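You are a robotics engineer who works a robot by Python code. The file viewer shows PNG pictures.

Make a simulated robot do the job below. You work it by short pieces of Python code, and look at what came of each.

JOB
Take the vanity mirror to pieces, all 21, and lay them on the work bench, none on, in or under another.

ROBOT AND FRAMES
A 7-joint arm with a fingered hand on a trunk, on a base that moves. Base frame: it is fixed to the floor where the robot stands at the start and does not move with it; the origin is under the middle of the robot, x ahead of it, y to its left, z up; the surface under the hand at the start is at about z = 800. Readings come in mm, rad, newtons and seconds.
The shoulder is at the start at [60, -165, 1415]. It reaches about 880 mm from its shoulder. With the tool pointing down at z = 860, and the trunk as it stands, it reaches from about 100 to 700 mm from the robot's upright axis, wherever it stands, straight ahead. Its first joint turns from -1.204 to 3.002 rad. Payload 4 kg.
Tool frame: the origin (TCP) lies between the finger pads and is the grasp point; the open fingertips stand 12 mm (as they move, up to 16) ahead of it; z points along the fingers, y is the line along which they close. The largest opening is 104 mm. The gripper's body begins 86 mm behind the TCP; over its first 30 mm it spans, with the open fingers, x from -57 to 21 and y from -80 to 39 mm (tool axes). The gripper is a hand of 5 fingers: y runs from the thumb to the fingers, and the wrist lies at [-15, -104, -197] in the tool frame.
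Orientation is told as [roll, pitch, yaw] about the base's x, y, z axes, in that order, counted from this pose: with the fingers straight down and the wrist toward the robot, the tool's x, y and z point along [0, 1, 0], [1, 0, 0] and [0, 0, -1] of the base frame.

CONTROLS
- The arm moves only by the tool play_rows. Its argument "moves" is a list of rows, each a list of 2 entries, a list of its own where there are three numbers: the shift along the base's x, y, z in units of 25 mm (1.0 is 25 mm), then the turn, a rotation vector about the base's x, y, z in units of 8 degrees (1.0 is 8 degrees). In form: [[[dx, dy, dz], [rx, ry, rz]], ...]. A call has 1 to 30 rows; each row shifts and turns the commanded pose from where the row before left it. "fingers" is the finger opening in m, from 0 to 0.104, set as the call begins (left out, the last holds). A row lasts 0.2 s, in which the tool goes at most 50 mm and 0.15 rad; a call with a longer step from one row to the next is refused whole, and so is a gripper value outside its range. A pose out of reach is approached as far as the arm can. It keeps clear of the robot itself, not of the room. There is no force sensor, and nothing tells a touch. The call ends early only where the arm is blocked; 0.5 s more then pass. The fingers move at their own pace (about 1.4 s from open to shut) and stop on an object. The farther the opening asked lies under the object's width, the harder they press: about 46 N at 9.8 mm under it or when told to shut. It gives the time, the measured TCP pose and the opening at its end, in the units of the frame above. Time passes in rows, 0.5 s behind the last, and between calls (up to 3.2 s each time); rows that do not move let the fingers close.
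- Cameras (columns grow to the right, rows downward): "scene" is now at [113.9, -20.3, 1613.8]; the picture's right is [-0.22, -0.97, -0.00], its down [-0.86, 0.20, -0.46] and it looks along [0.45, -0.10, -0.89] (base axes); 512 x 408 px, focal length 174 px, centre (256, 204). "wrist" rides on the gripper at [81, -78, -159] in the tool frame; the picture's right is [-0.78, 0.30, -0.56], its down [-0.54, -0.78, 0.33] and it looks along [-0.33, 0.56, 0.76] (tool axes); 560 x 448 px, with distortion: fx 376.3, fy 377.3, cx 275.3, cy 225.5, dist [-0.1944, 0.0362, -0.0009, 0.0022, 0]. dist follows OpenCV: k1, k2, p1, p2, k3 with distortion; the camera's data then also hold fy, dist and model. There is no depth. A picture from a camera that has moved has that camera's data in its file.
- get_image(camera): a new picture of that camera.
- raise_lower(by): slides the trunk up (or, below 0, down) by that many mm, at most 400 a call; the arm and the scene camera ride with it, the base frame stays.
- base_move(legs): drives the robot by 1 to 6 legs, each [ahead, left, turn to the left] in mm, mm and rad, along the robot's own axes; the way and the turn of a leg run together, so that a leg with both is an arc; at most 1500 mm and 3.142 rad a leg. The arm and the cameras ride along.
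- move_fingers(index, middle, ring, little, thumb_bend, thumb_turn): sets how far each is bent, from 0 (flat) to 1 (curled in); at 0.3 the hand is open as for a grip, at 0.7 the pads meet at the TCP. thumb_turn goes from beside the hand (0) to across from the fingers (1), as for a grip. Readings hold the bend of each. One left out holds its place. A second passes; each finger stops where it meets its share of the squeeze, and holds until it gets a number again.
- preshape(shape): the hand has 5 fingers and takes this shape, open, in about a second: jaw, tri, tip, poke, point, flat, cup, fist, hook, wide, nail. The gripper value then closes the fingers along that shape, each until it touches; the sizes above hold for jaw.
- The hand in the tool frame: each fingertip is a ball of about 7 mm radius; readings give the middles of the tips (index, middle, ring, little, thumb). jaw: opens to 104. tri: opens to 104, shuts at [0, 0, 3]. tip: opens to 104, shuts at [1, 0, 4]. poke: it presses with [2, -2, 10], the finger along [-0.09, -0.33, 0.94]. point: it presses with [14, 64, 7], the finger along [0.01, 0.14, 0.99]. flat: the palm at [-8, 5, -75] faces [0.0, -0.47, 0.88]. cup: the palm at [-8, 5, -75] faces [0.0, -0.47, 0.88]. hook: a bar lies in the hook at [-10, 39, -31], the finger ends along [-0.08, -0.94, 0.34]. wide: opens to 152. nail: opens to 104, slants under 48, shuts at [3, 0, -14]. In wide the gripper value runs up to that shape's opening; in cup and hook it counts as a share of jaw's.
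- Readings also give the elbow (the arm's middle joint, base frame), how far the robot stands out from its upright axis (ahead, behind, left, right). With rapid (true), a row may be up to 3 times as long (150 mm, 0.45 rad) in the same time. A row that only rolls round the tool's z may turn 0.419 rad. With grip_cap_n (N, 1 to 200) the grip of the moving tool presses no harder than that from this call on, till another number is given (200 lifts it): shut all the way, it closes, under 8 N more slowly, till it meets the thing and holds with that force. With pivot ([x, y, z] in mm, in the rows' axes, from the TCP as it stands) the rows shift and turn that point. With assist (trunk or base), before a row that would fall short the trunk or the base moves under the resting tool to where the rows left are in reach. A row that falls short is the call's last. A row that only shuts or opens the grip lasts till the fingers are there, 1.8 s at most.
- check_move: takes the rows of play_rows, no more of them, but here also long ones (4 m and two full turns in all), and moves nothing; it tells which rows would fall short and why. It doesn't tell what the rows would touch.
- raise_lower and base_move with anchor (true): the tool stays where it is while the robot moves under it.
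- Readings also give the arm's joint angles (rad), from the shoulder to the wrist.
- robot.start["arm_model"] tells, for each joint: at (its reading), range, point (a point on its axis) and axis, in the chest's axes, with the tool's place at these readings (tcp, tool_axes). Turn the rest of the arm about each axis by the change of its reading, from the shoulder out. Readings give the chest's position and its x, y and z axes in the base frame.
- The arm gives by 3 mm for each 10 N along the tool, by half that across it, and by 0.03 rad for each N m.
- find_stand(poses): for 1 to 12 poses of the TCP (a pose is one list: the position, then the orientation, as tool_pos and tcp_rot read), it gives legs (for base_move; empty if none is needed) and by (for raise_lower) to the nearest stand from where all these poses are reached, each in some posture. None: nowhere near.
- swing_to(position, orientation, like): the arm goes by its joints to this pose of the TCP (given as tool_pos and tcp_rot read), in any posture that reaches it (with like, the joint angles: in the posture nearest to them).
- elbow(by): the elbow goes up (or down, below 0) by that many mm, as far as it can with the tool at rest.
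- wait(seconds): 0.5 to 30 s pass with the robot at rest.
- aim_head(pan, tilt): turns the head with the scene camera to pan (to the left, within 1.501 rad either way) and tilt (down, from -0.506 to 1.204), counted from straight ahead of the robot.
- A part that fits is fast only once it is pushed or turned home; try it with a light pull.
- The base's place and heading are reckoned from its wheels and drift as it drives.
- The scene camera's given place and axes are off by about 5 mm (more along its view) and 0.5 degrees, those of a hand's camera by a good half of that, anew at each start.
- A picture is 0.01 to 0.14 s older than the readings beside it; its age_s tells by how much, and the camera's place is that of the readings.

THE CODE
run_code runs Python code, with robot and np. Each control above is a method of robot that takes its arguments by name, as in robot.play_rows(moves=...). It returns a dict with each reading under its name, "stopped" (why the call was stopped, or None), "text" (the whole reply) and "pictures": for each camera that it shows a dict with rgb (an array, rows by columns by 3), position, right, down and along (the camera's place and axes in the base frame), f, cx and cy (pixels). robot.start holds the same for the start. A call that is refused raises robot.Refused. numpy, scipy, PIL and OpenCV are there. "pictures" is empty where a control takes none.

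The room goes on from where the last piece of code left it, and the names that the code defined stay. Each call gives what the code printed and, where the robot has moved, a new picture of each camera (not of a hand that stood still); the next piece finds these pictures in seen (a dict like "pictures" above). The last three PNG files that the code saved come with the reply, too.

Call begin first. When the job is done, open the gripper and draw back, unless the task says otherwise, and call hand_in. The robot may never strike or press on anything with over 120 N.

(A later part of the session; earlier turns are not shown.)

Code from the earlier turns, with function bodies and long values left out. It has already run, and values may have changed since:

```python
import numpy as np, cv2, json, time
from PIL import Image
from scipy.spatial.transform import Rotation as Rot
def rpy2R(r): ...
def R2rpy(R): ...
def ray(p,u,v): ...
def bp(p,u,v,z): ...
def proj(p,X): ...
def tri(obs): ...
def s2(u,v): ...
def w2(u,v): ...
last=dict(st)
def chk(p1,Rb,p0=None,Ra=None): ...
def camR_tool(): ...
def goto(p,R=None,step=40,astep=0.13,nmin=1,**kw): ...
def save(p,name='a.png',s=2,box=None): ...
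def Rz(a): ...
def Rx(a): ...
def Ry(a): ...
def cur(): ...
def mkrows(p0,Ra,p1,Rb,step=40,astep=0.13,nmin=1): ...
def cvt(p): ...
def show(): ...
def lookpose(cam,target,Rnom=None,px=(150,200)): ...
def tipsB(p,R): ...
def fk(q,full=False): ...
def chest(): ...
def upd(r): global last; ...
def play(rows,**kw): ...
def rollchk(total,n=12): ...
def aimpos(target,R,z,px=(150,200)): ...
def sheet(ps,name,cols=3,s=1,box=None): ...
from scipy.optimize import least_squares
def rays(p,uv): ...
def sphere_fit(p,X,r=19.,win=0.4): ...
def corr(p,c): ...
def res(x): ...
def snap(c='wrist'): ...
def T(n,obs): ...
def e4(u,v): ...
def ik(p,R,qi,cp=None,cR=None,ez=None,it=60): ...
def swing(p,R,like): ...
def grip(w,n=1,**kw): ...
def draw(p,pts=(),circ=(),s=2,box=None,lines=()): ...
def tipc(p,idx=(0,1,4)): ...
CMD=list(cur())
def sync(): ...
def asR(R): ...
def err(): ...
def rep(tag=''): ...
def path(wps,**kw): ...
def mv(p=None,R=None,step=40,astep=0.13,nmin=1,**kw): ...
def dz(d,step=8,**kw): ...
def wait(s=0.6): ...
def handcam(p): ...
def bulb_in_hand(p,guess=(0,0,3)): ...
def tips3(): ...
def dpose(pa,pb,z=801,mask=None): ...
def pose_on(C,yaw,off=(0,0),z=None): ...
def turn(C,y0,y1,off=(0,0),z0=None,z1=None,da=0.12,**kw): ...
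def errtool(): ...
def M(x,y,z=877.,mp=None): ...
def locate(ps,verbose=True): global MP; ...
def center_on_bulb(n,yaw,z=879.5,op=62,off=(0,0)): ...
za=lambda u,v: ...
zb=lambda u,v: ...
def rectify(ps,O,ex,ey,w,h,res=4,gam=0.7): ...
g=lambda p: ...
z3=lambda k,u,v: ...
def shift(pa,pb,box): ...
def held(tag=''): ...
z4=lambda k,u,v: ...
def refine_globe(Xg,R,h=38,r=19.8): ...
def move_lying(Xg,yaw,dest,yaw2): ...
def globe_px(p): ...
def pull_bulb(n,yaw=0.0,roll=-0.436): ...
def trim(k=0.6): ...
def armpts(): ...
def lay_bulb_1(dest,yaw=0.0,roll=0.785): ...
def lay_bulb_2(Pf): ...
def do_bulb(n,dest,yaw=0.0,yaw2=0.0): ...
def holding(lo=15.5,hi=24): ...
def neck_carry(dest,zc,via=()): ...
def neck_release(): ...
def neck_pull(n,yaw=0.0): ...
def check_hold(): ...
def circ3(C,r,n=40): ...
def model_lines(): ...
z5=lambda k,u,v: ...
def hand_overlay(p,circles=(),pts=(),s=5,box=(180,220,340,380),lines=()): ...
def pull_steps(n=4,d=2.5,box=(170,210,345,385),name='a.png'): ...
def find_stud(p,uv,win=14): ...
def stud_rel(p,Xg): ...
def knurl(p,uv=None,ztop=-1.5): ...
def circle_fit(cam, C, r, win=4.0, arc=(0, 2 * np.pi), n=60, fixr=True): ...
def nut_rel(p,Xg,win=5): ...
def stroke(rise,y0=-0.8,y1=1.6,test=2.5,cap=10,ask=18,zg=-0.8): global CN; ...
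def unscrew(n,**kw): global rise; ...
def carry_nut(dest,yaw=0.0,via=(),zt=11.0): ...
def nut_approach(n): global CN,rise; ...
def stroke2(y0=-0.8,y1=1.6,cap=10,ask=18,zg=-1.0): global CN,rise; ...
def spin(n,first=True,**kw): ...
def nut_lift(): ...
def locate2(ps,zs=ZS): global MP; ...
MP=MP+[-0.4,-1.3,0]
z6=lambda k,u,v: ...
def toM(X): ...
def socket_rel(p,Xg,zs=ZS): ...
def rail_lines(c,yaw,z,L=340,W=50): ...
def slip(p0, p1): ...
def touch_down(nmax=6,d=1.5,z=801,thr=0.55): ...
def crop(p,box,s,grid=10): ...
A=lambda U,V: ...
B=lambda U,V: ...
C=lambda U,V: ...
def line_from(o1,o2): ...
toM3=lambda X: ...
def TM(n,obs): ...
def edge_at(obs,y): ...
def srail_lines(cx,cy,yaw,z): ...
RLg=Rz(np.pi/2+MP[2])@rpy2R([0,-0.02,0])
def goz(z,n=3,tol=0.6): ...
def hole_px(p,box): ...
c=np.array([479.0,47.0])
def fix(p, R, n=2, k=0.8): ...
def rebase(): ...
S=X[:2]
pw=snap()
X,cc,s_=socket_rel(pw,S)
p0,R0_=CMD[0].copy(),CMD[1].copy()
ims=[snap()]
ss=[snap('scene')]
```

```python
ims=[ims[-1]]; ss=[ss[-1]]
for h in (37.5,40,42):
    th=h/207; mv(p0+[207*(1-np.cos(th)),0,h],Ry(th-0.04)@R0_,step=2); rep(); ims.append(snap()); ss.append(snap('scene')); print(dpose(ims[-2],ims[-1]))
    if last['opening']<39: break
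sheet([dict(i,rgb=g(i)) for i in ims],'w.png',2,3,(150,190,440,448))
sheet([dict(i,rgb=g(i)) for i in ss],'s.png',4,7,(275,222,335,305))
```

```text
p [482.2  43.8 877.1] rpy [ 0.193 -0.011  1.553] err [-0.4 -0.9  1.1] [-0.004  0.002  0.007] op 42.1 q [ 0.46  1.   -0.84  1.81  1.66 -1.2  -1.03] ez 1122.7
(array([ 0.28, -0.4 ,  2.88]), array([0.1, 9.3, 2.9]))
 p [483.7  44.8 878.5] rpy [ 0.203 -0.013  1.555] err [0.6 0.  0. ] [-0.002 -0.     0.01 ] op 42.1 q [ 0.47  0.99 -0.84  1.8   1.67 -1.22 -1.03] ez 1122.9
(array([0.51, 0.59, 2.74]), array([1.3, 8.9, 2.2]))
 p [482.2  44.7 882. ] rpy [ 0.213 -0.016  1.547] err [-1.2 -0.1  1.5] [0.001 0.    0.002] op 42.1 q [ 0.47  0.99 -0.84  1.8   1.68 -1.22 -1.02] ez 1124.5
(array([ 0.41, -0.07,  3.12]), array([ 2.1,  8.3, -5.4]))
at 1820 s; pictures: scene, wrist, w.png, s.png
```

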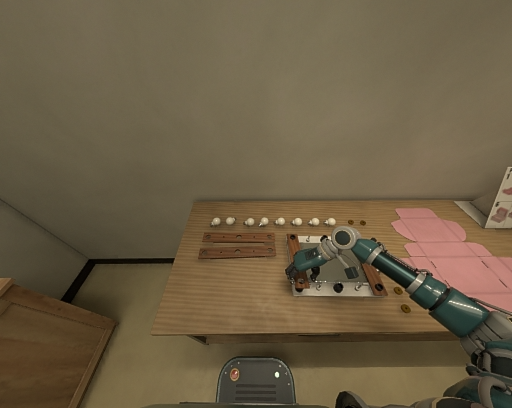

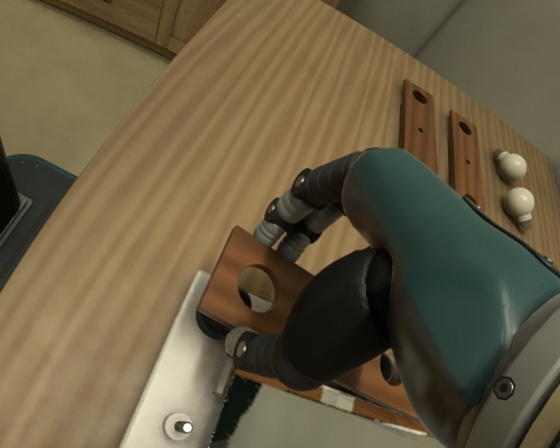

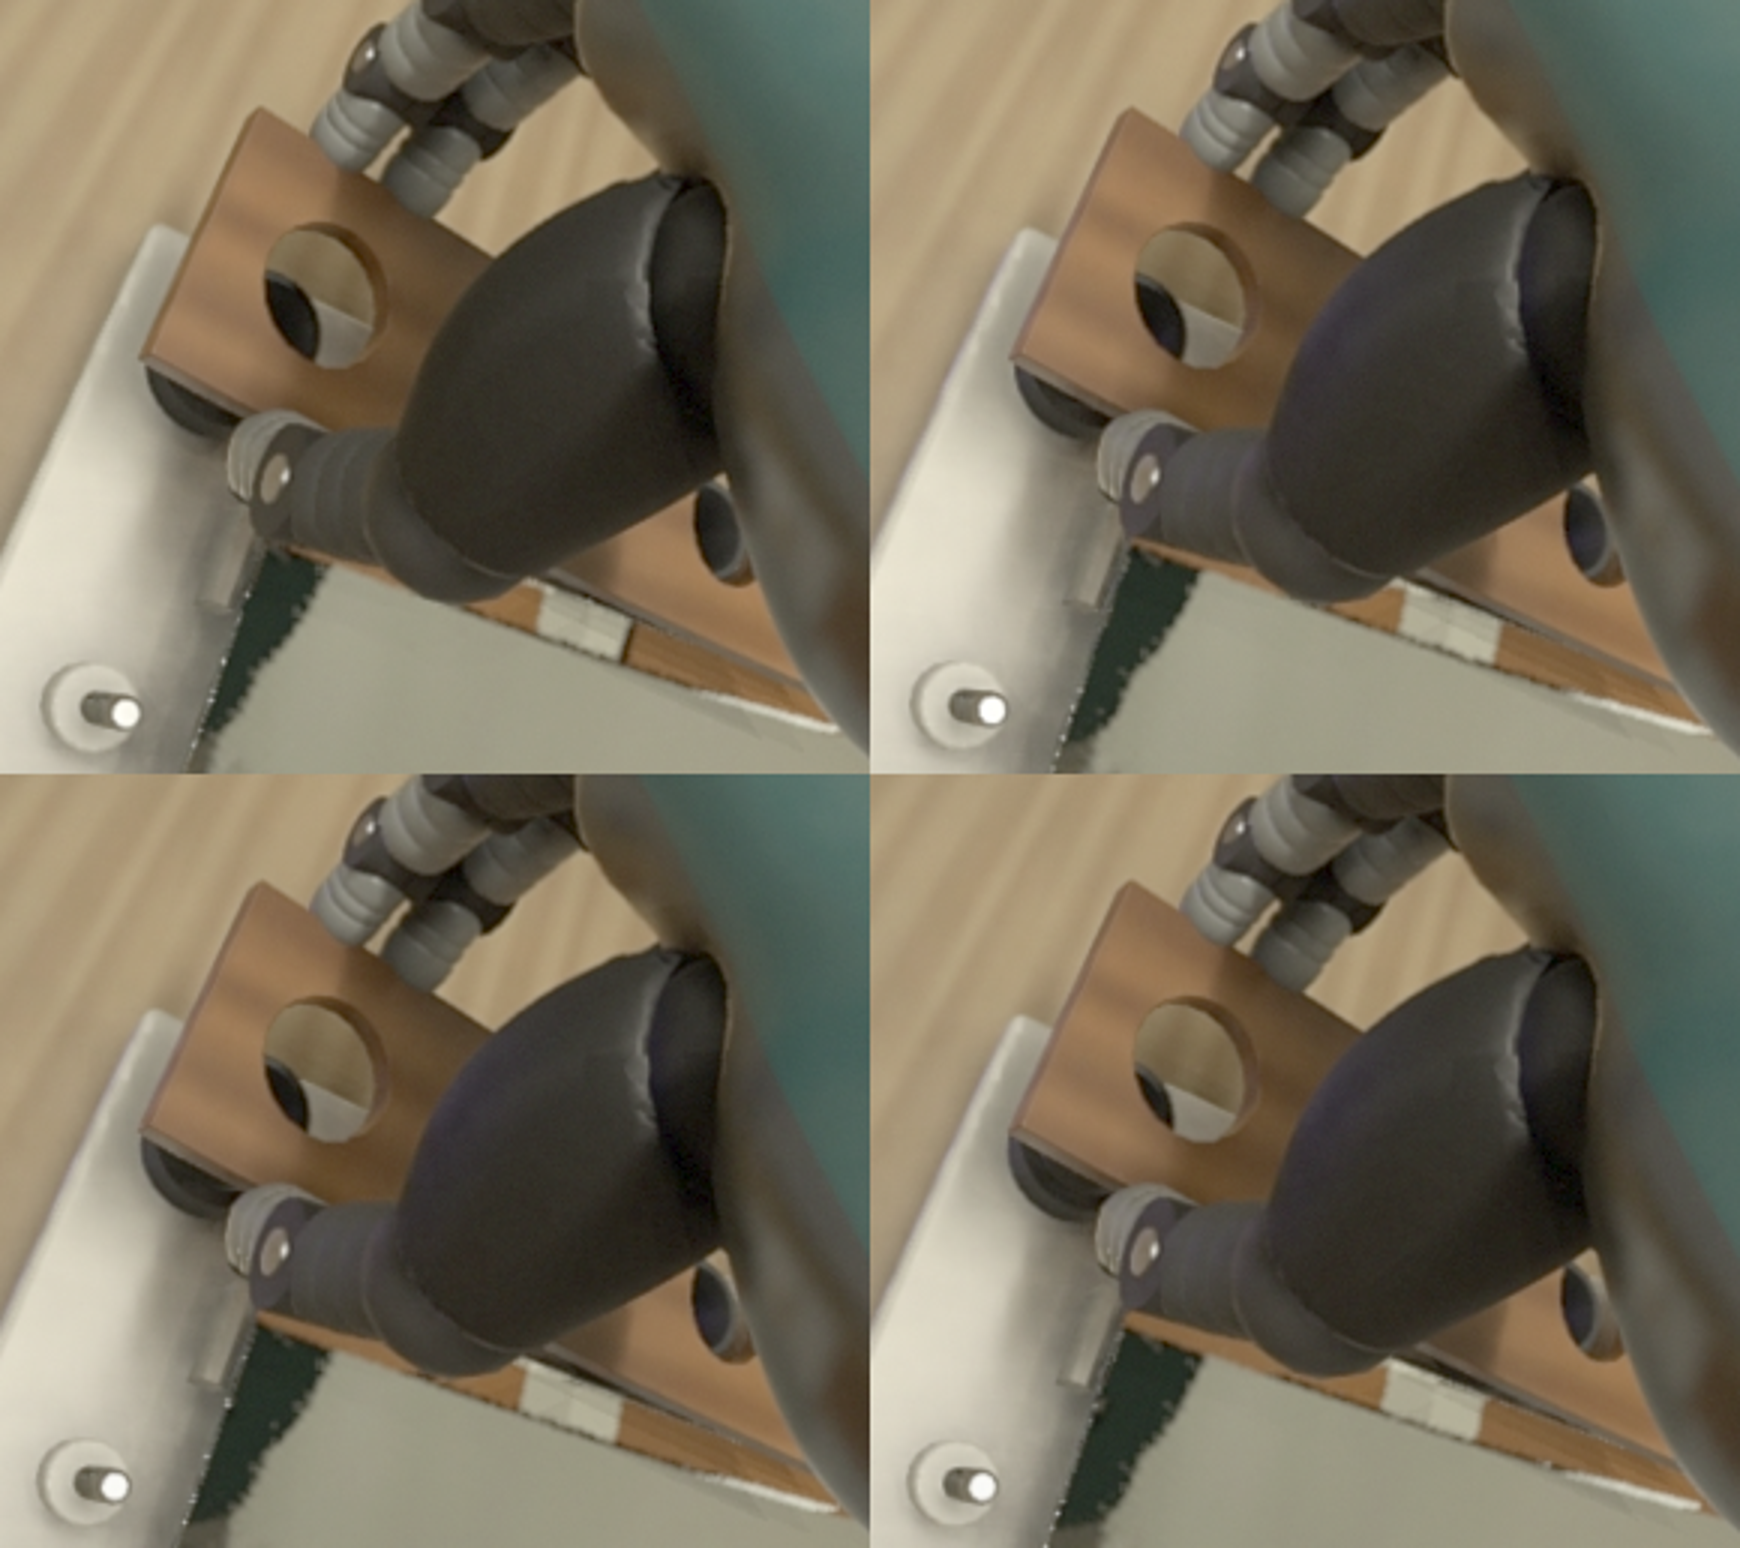

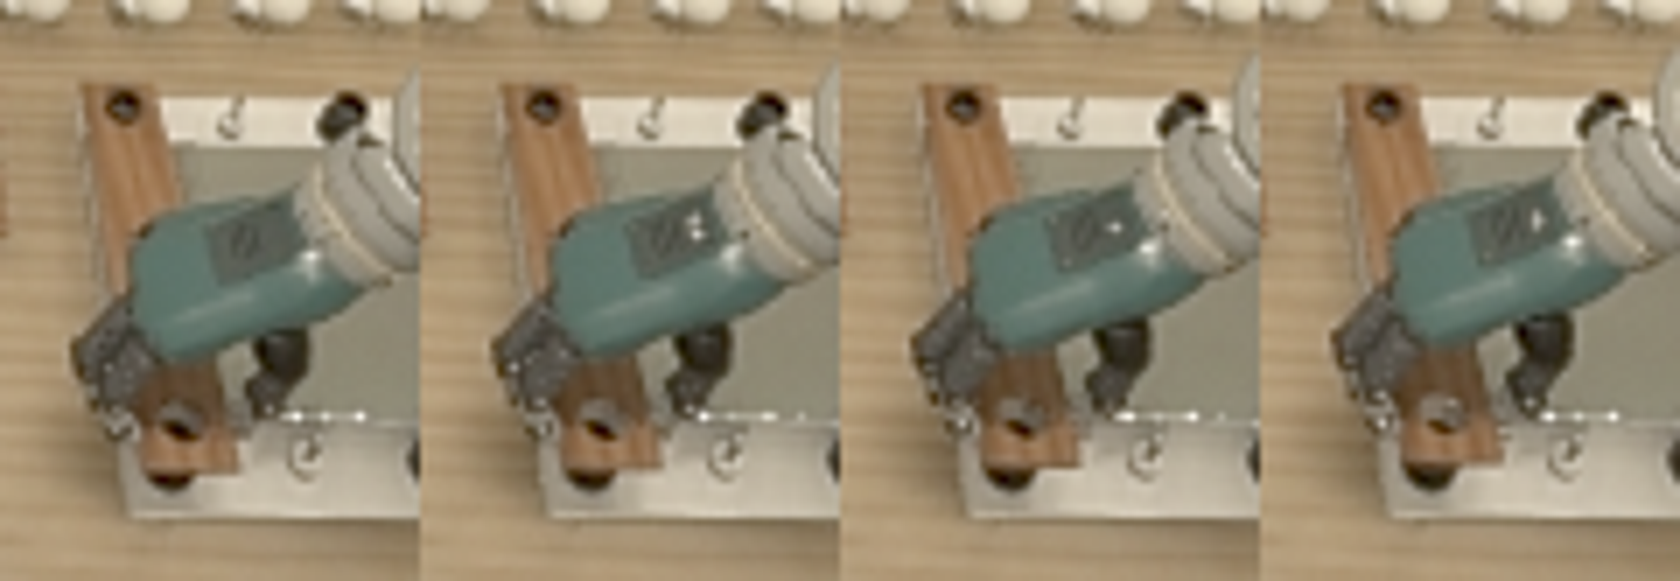

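```python
ims=[]; ss=[]
def pose_h(h,th,sw,dx=0):
    return p0+[207*(1-np.cos(th))+dx,207*np.sin(sw),h],Rz(-sw)@Ry(th-0.04)@R0_
mv(*pose_h(42,42/207,0.054),step=2.5); rep(); ims.append(snap()); ss.append(snap('scene'))
path([pose_h(36,36/207,0.054)+(dict(step=2.5),),pose_h(30,0.12,0.054)+(dict(step=2),)]); rep(); ims.append(snap()); ss.append(snap('scene'))
mv(*pose_h(24,0.065,0.054),step=2); rep(); ims.append(snap()); ss.append(snap('scene'))
mv(*pose_h(19,0.02,0.054),step=2); rep(); ims.append(snap()); ss.append(snap('scene'))
sheet([dict(i,rgb=g(i)) for i in ims],'w.png',2,3,(150,190,440,448))
sheet([dict(i,rgb=g(i)) for i in ss],'s.png',4,7,(275,222,335,305))
```

```text
p [482.6  55.8 881.3] rpy [ 0.216 -0.014  1.499] err [-0.8 -0.1  0.8] [-0.001  0.003  0.008] op 41.7 q [ 0.46  0.99 -0.84  1.83  1.65 -1.18 -0.95] ez 1121.0
 p [480.7  55.4 869.4] rpy [ 0.132 -0.016  1.497] err [-0.  -0.6  0.9] [-0.001  0.002  0.004] op 41.7 q [ 0.43  1.02 -0.87  1.87  1.6  -1.08 -0.98] ez 1128.7
 p [480.7  55.4 862.7] rpy [ 0.078 -0.016  1.5  ] err [ 1.1 -0.5  0.2] [-0.002  0.003  0.006] op 41.7 q [ 0.4   1.04 -0.86  1.9   1.56 -1.02 -0.99] ez 1125.9
 p [480.1  55.2 858.3] rpy [ 0.034 -0.018  1.498] err [ 0.8 -0.8  0.8] [-0.001  0.004  0.004] op 42.1 q [ 0.37  1.05 -0.86  1.92  1.54 -0.96 -1.01] ez 1128.5
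at 1826 s; pictures: scene, wrist, w.png, s.png
```

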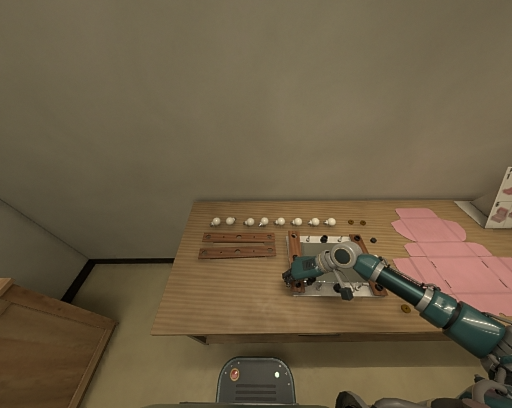

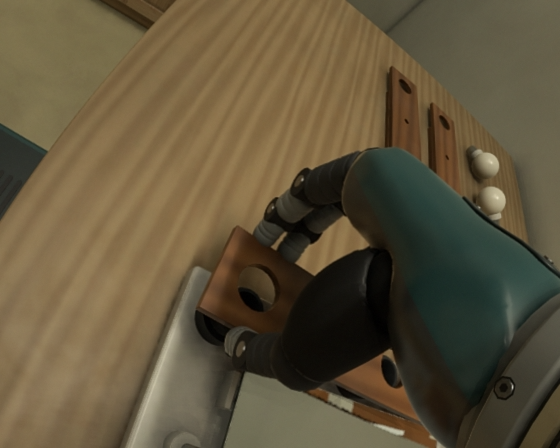

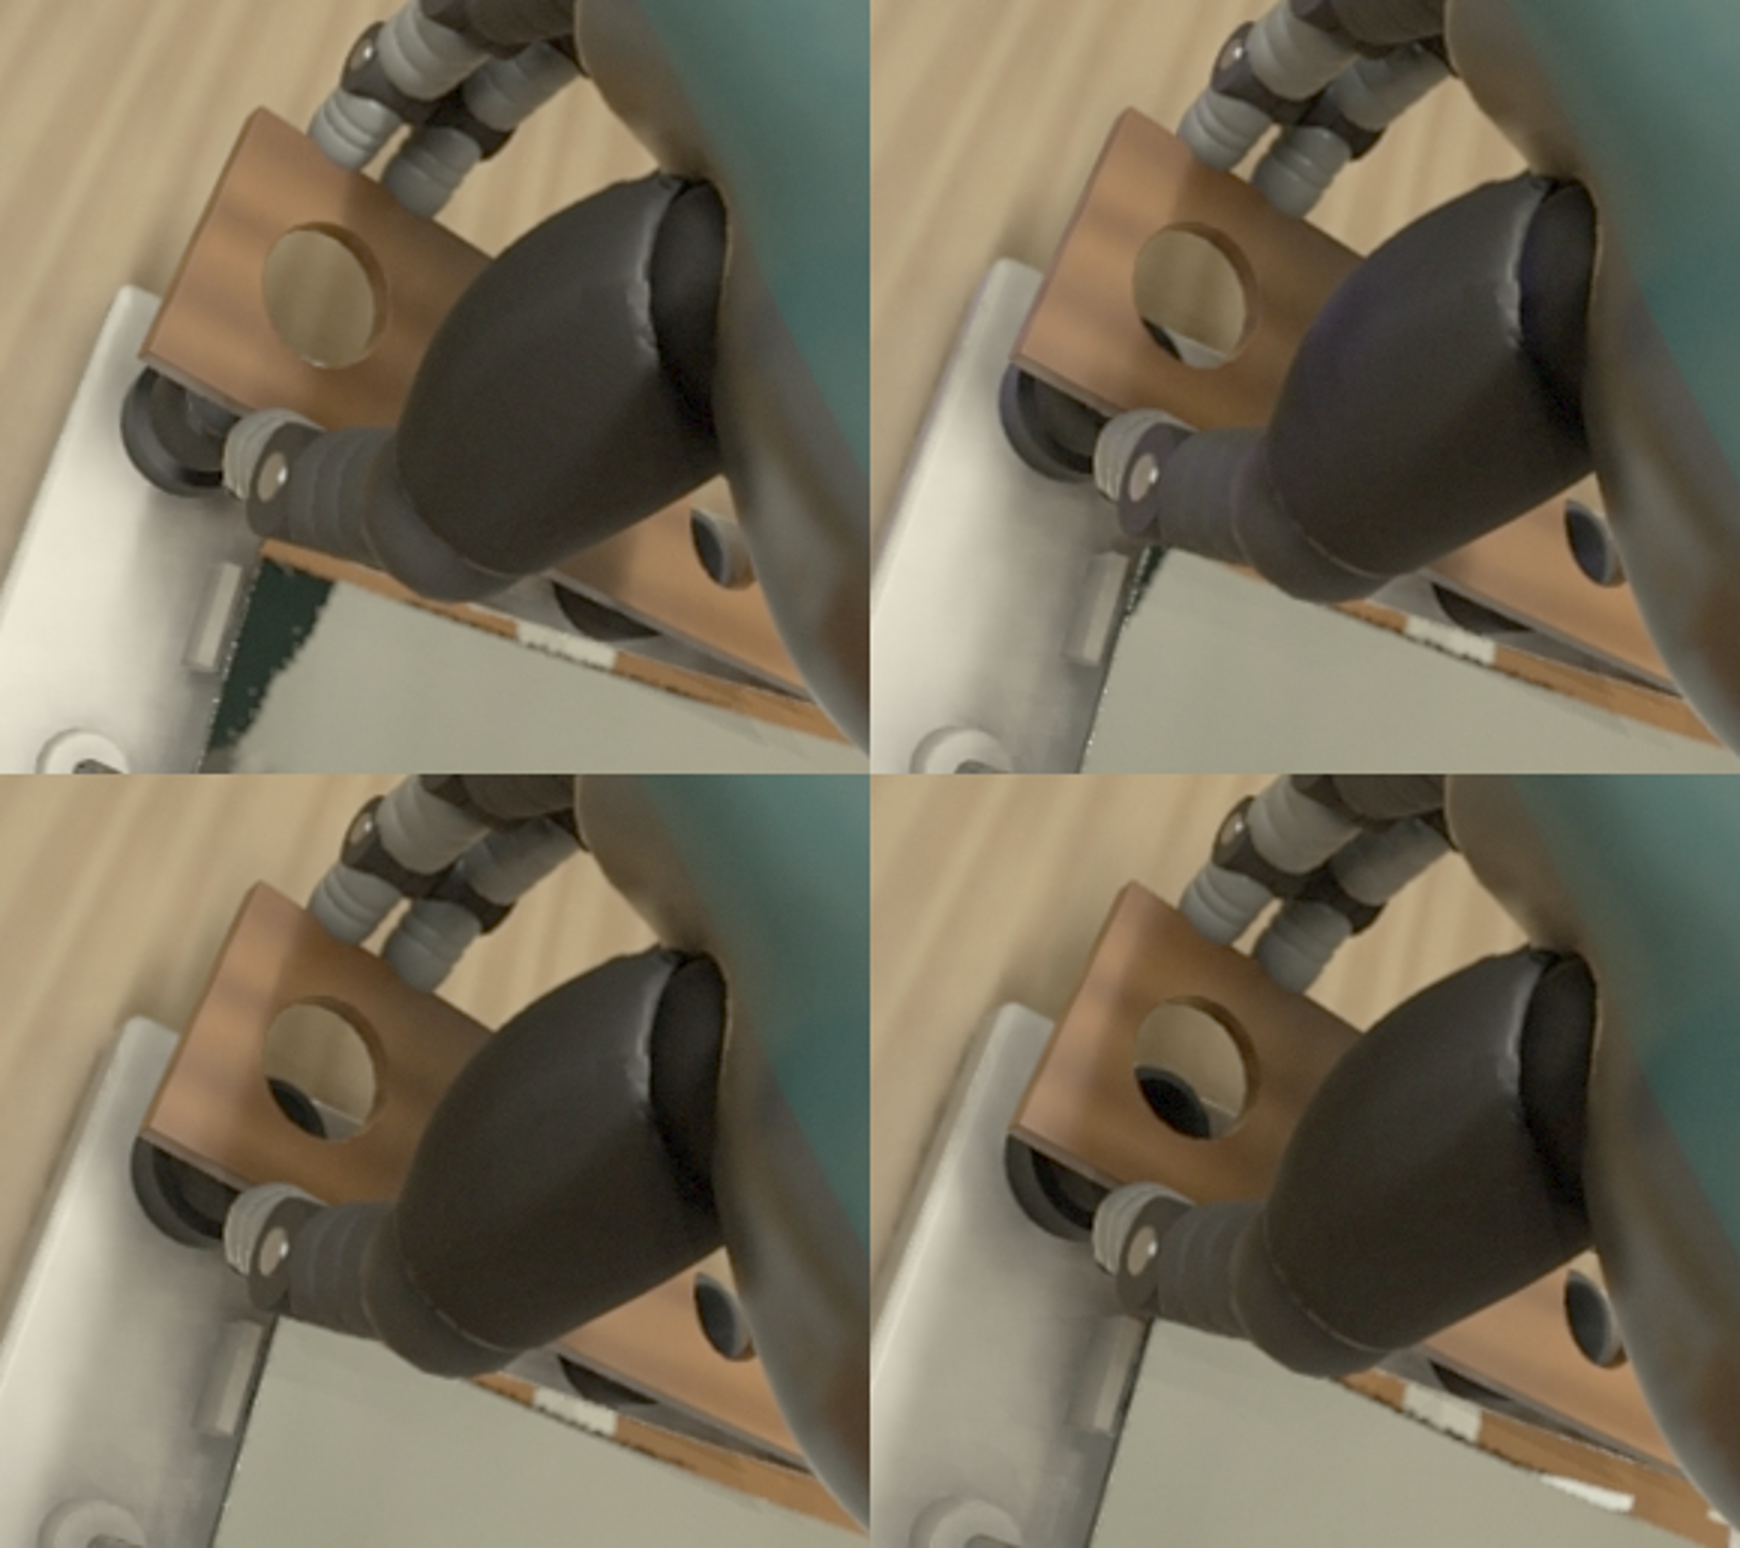

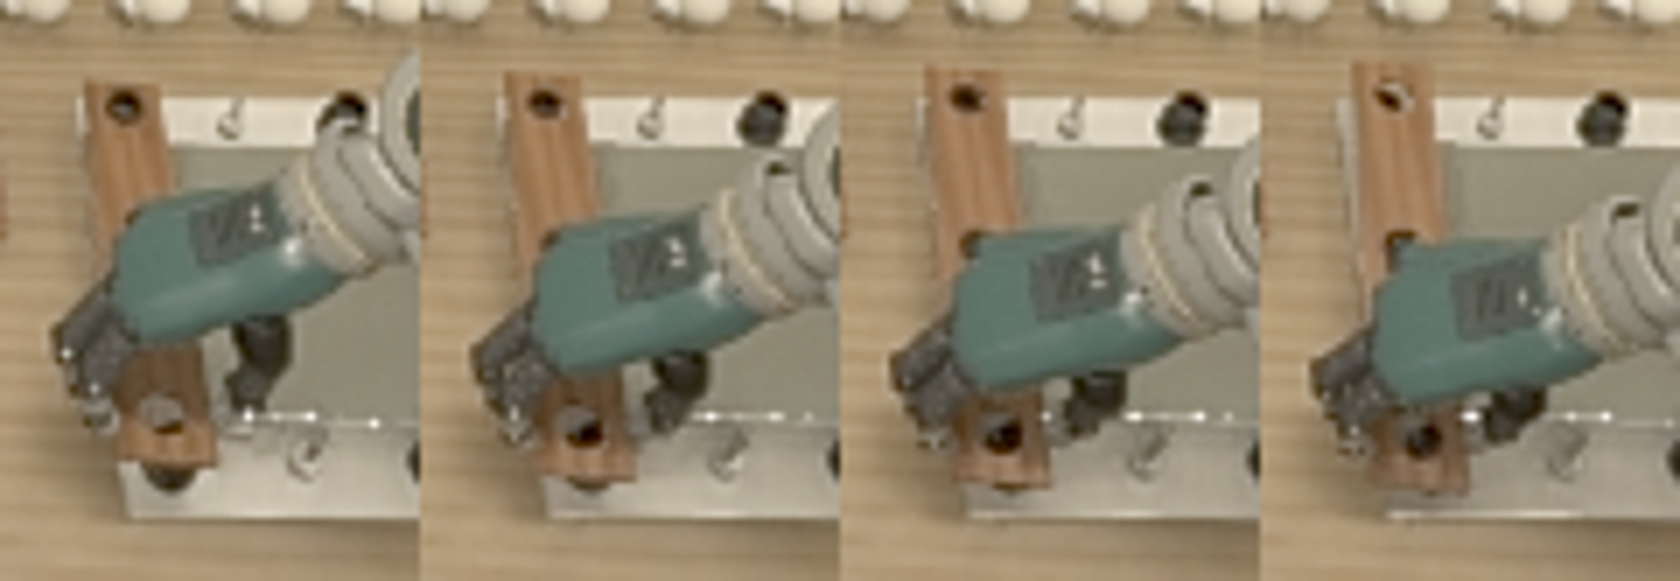

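```python
ims=[]; ss=[]
mv(*pose_h(18,0.0,0.054,-16),step=3); rep(); ims.append(snap()); ss.append(snap('scene'))
mv(*pose_h(18,0.0,0.0,-16),step=2.5); rep(); ims.append(snap()); ss.append(snap('scene'))
sheet([dict(i,rgb=g(i)) for i in ims],'w.png',2,3,(150,190,440,448))
sheet([dict(i,rgb=g(i)) for i in ss],'s.png',4,9,(275,222,335,305))
```

```text
p [464.3  56.1 858.7] rpy [ 0.013 -0.022  1.496] err [1.1 0.2 2.2] [0.002 0.003 0.001] op 42.1 q [ 0.32  1.09 -0.86  1.97  1.51 -0.92 -1.  ] ez 1137.8
 p [462.9  44.2 858.4] rpy [ 0.015 -0.02   1.554] err [-0.3 -0.6  1.9] [0.    0.005 0.005] op 42.1 q [ 0.33  1.1  -0.86  1.95  1.57 -0.95 -1.09] ez 1139.6
at 1828 s; pictures: scene, wrist, w.png
```

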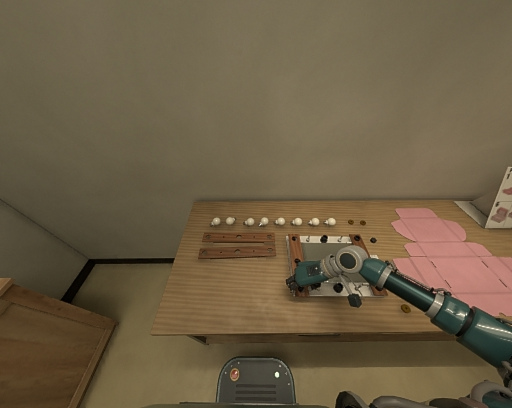

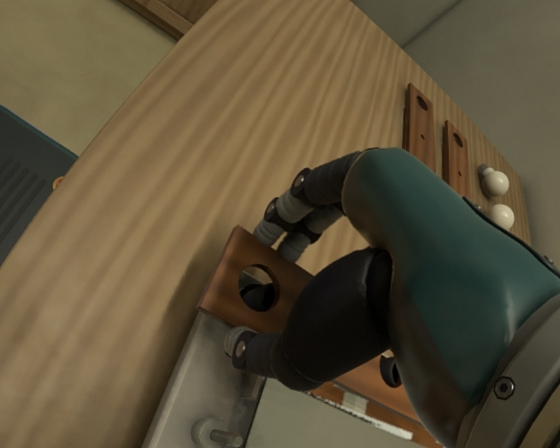

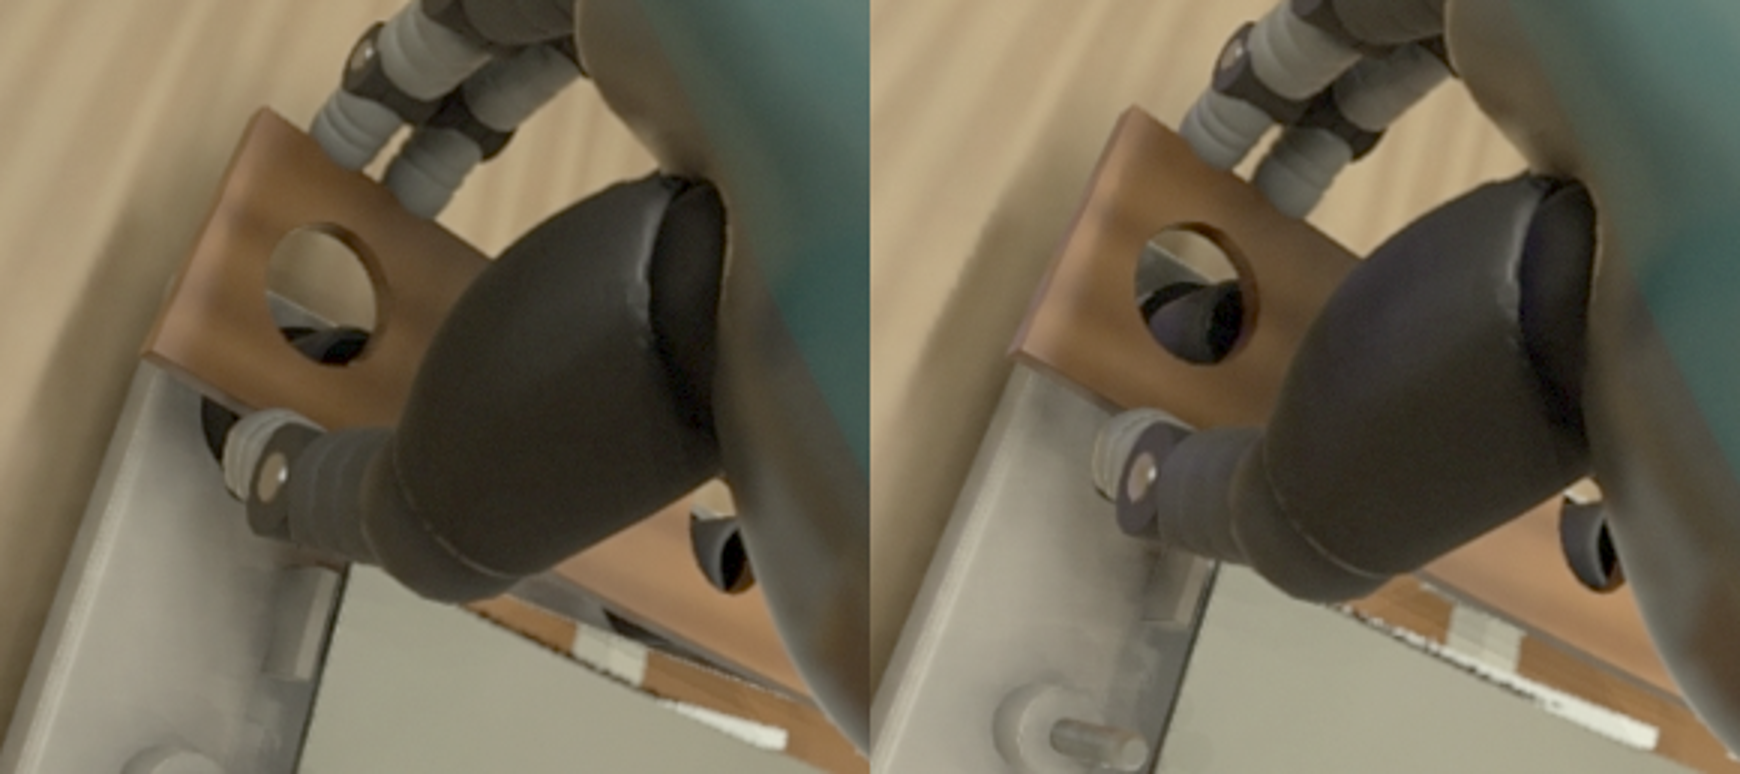

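```python
grip(62,5,grip_cap_n=20); dz(30,8)
c=np.array([462.9+103,44.2-2.5])
mv([c[0],c[1],880],RLg,step=25); rep()
pw=snap(); ps=snap('scene')
L=srail_lines(c[0],c[1],MP[2],854.5)
Image.fromarray(draw(dict(pw,rgb=g(pw)),lines=L,s=2.5)).save('w.png')
Image.fromarray(draw(dict(ps,rgb=g(ps)),lines=L,s=8,box=(260,215,400,310))).save('s.png')
```

```text
p [565.8  41.4 879.7] rpy [ 0.007 -0.02   1.555] err [-0.1 -0.3 -0.3] [0.    0.007 0.006] op 62.5 q [ 0.56  0.9  -0.83  1.66  1.61 -1.17 -1.16] ez 1117.0
at 1833 s; pictures: scene, wrist, w.png, s.png
```

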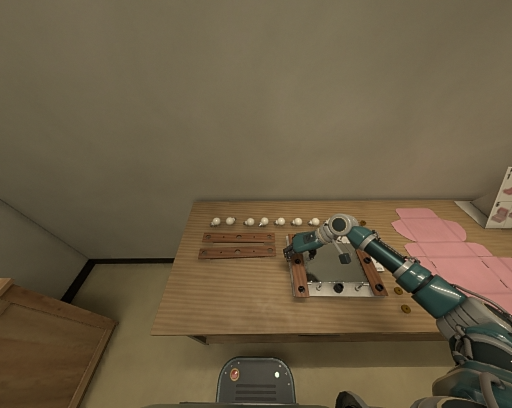

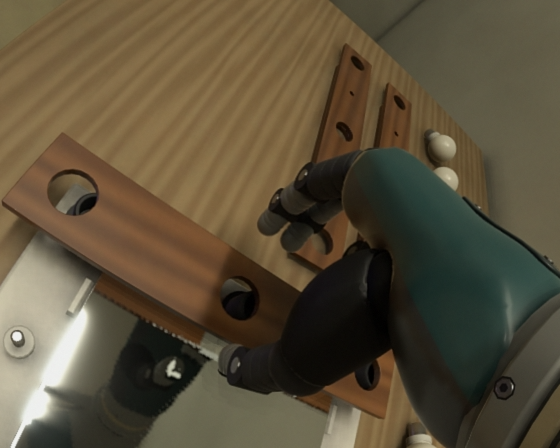

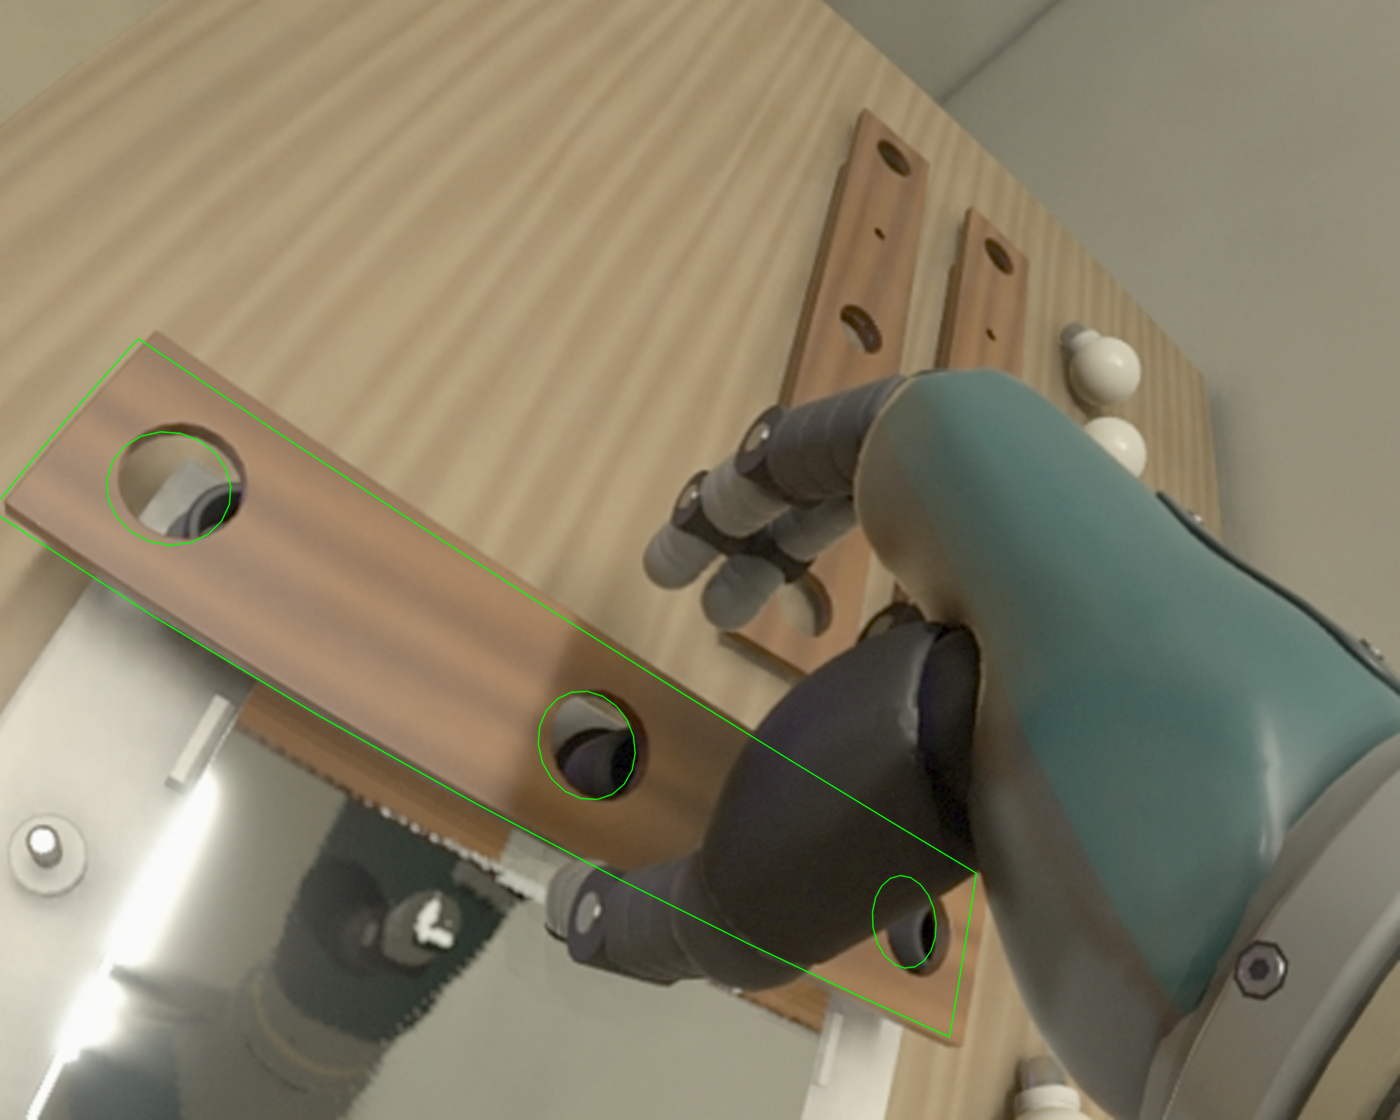

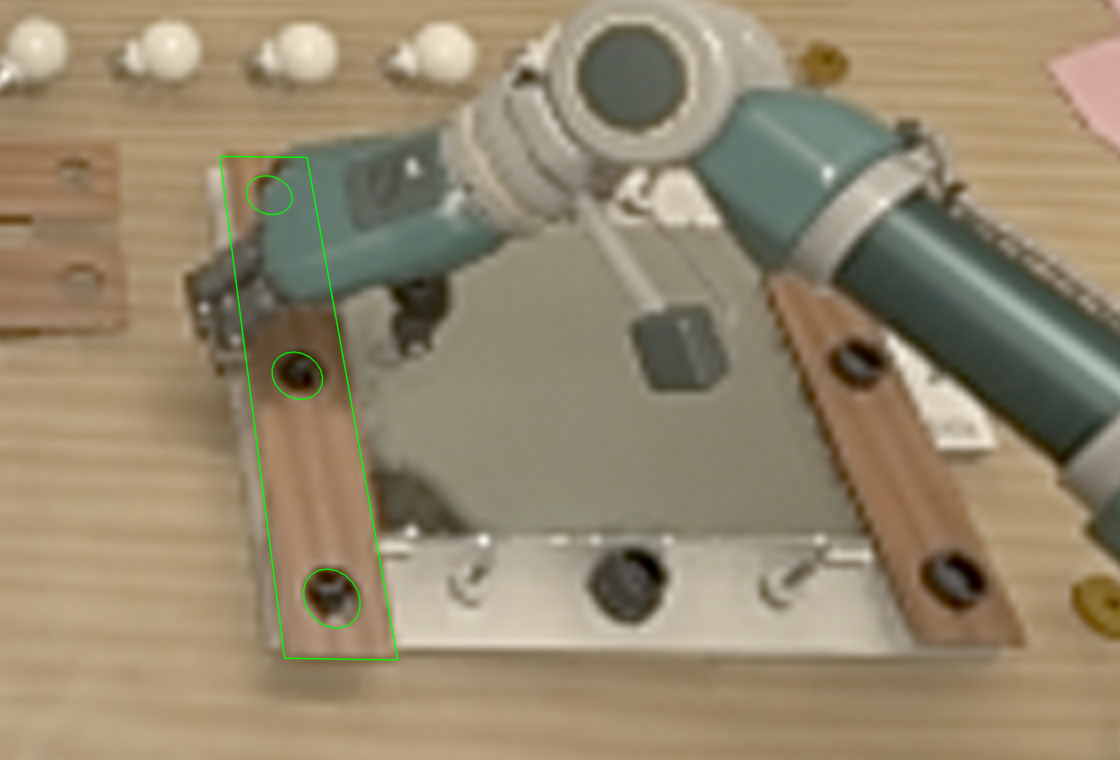

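```python
def fit_rail(p,obs,x0):
    def f(x):
        return np.concatenate([proj(p,np.r_[x[:3]]+Rz(x[3])@[a,b,0])[0]-[(U+.5)/2.5-.5,(V+.5)/2.5-.5] for a,b,U,V in obs])
    s=least_squares(f,x0); print(s.x.round(3),s.fun.round(1)); return s.x
x=fit_rail(pw,[(-105,0,181,480),(0,0,597,746),(105,0,919,927),(-130,24.3,157,332),(-130,-24.3,6,502),(130,-24.3,962,1042)],[566,42,855,0])
RLm=Rz(np.pi/2+x[3])@rpy2R([0,-0.02,0])
print(chk([620,505,880],RLm)['text'][:100]); print(chk([620,505,812],RLm)['text'][:300])
```

```text
[568.055  41.902 857.302  -0.035] [ 1.3  0.3  1.8 -0.3 -0.9 -0.  -1.4  0.  -0.5 -0.4 -0.7  0.3]
every row is in reach
fingertips at the last pose, as now bent (base frame): [[759.0, 308.0, 877.0],
every row is in reach
fingertips at the last pose, as now bent (base frame): [[759.0, 308.0, 809.0], [774.0, 301.0, 809.0], [773.0, 252.0, 869.0], [783.0, 247.0, 875.0], [739.0, 233.0, 809.0]]
at 1833 s; pictures: scene, wrist
```

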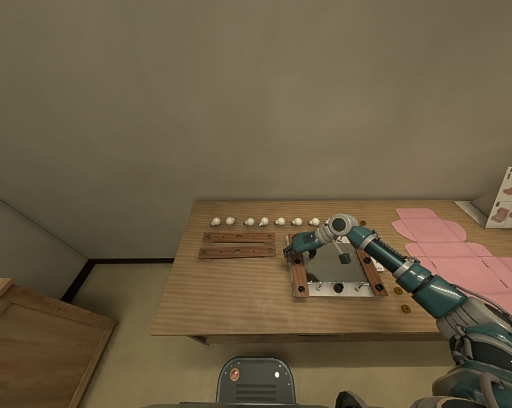

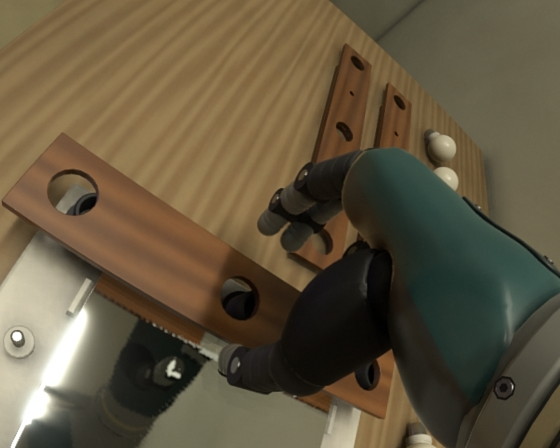

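```python
mv([568.3,42,857.3],RLm,step=6); rep(); 
if abs(cur()[0][2]-857)>1: goz(857,2)
rep(); ims=[snap()]
grip(41,6,grip_cap_n=16); rep(); ims.append(snap())
dz(6,2); ims.append(snap()); dz(10,3); ims.append(snap()); rep()
sheet([dict(i,rgb=g(i)) for i in ims],'w.png',2,2.05,(0,80,440,448))
```

```text
p [569.7  41.8 856.3] rpy [ 0.004 -0.018  1.539] err [ 1.4 -0.2 -1. ] [-0.002  0.004  0.003] op 62.5 q [ 0.54  0.88 -0.84  1.61  1.59 -1.14 -1.19] ez 1104.3
 p [569.7  41.8 856.3] rpy [ 0.004 -0.018  1.539] err [ 1.4 -0.2 -1. ] [-0.002  0.004  0.003] op 62.5 q [ 0.54  0.88 -0.84  1.61  1.59 -1.14 -1.19] ez 1104.3
 p [569.7  41.9 856.4] rpy [ 0.002 -0.018  1.539] err [ 1.4 -0.1 -0.9] [-0.002  0.002  0.003] op 43.5 q [ 0.54  0.88 -0.84  1.61  1.59 -1.14 -1.19] ez 1104.3
 p [568.5  40.3 873.2] rpy [ 0.003 -0.018  1.539] err [ 0.2 -1.7 -0.1] [-0.002  0.003  0.003] op 43.9 q [ 0.55  0.9  -0.83  1.64  1.6  -1.16 -1.16] ez 1109.2
at 1839 s; pictures: scene, wrist, w.png
```

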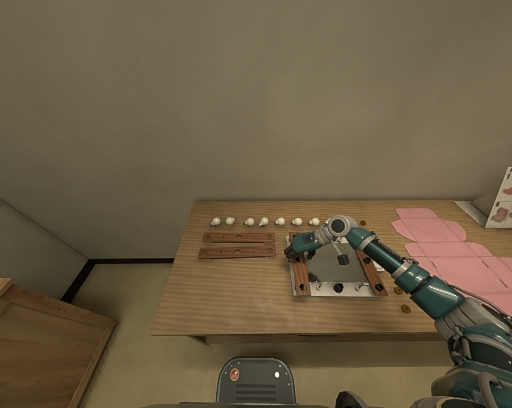

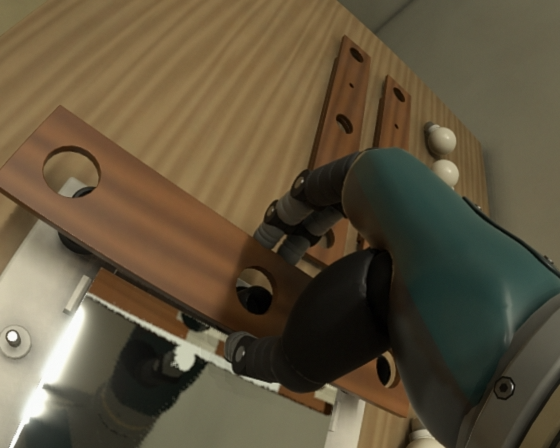

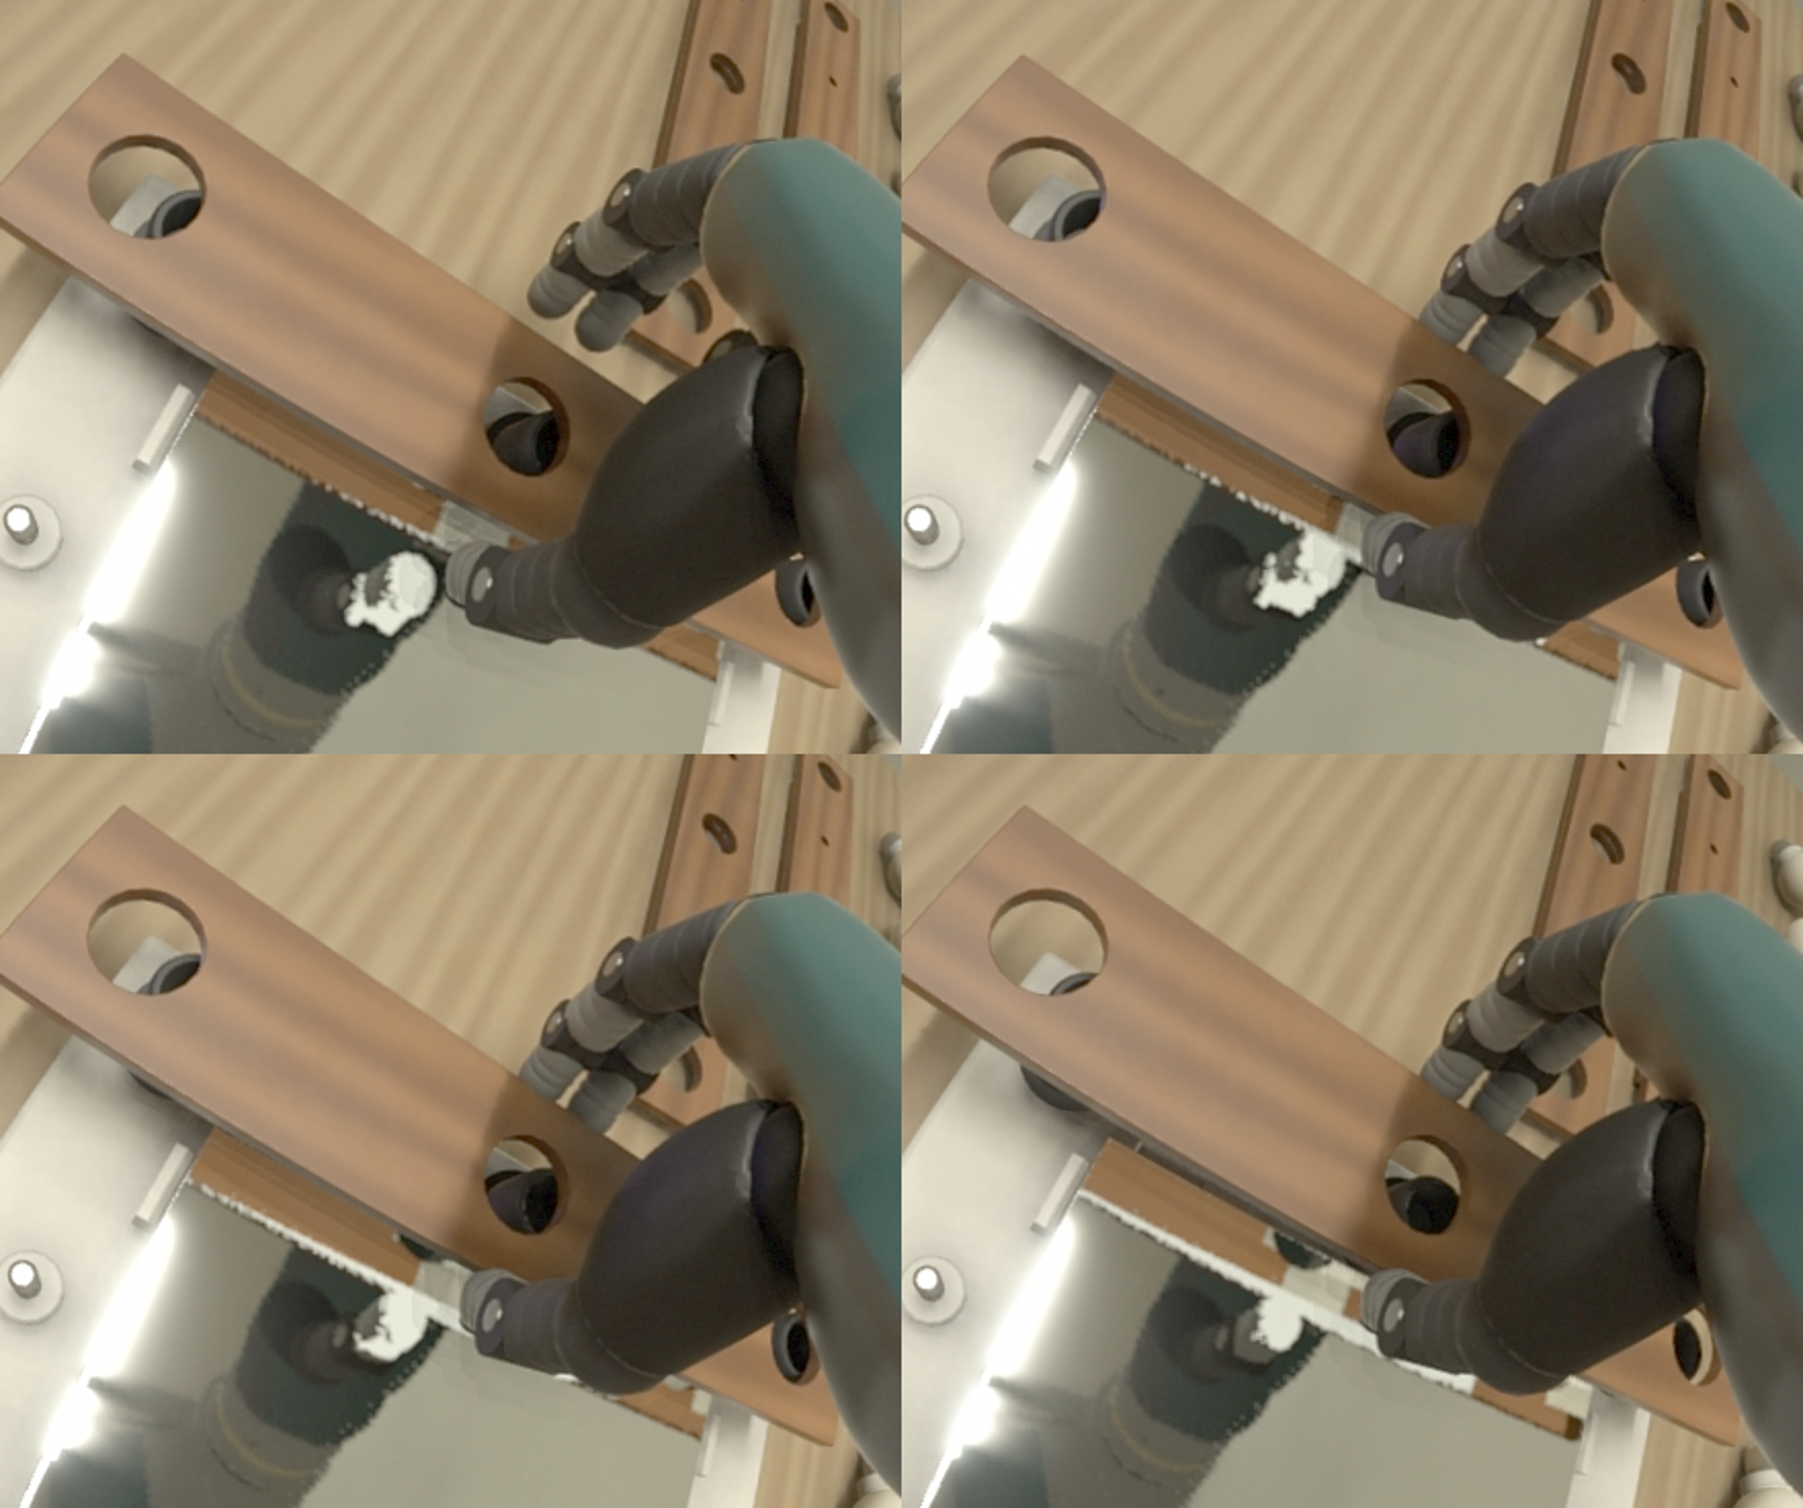

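```python
RP=Rz(np.pi/2)@rpy2R([0,-0.02,0])
path([([572,130,872],RP,dict(step=15)),([578,200,840],RP,dict(step=15)),([585,500,836],RP,dict(step=22))]); rep()
pw=snap(); ps=snap('scene'); p=cur()[0]
L=srail_lines(p[0],p[1],0,p[2]+0.5)
Image.fromarray(draw(dict(pw,rgb=g(pw)),lines=L,s=2)).save('w.png')
Image.fromarray(draw(dict(ps,rgb=g(ps)),lines=L,s=7,box=(140,190,320,340))).save('s.png')
```

```text
p [583.1 499.2 836.8] rpy [ 0.002 -0.017  1.574] err [-1.9 -0.8  0.8] [-0.003  0.002  0.003] op 43.2 q [ 0.9  -0.18 -1.34  0.92  1.24 -0.87 -0.69] ez 1090.7
at 1845 s; pictures: scene, wrist, w.png, s.png
```

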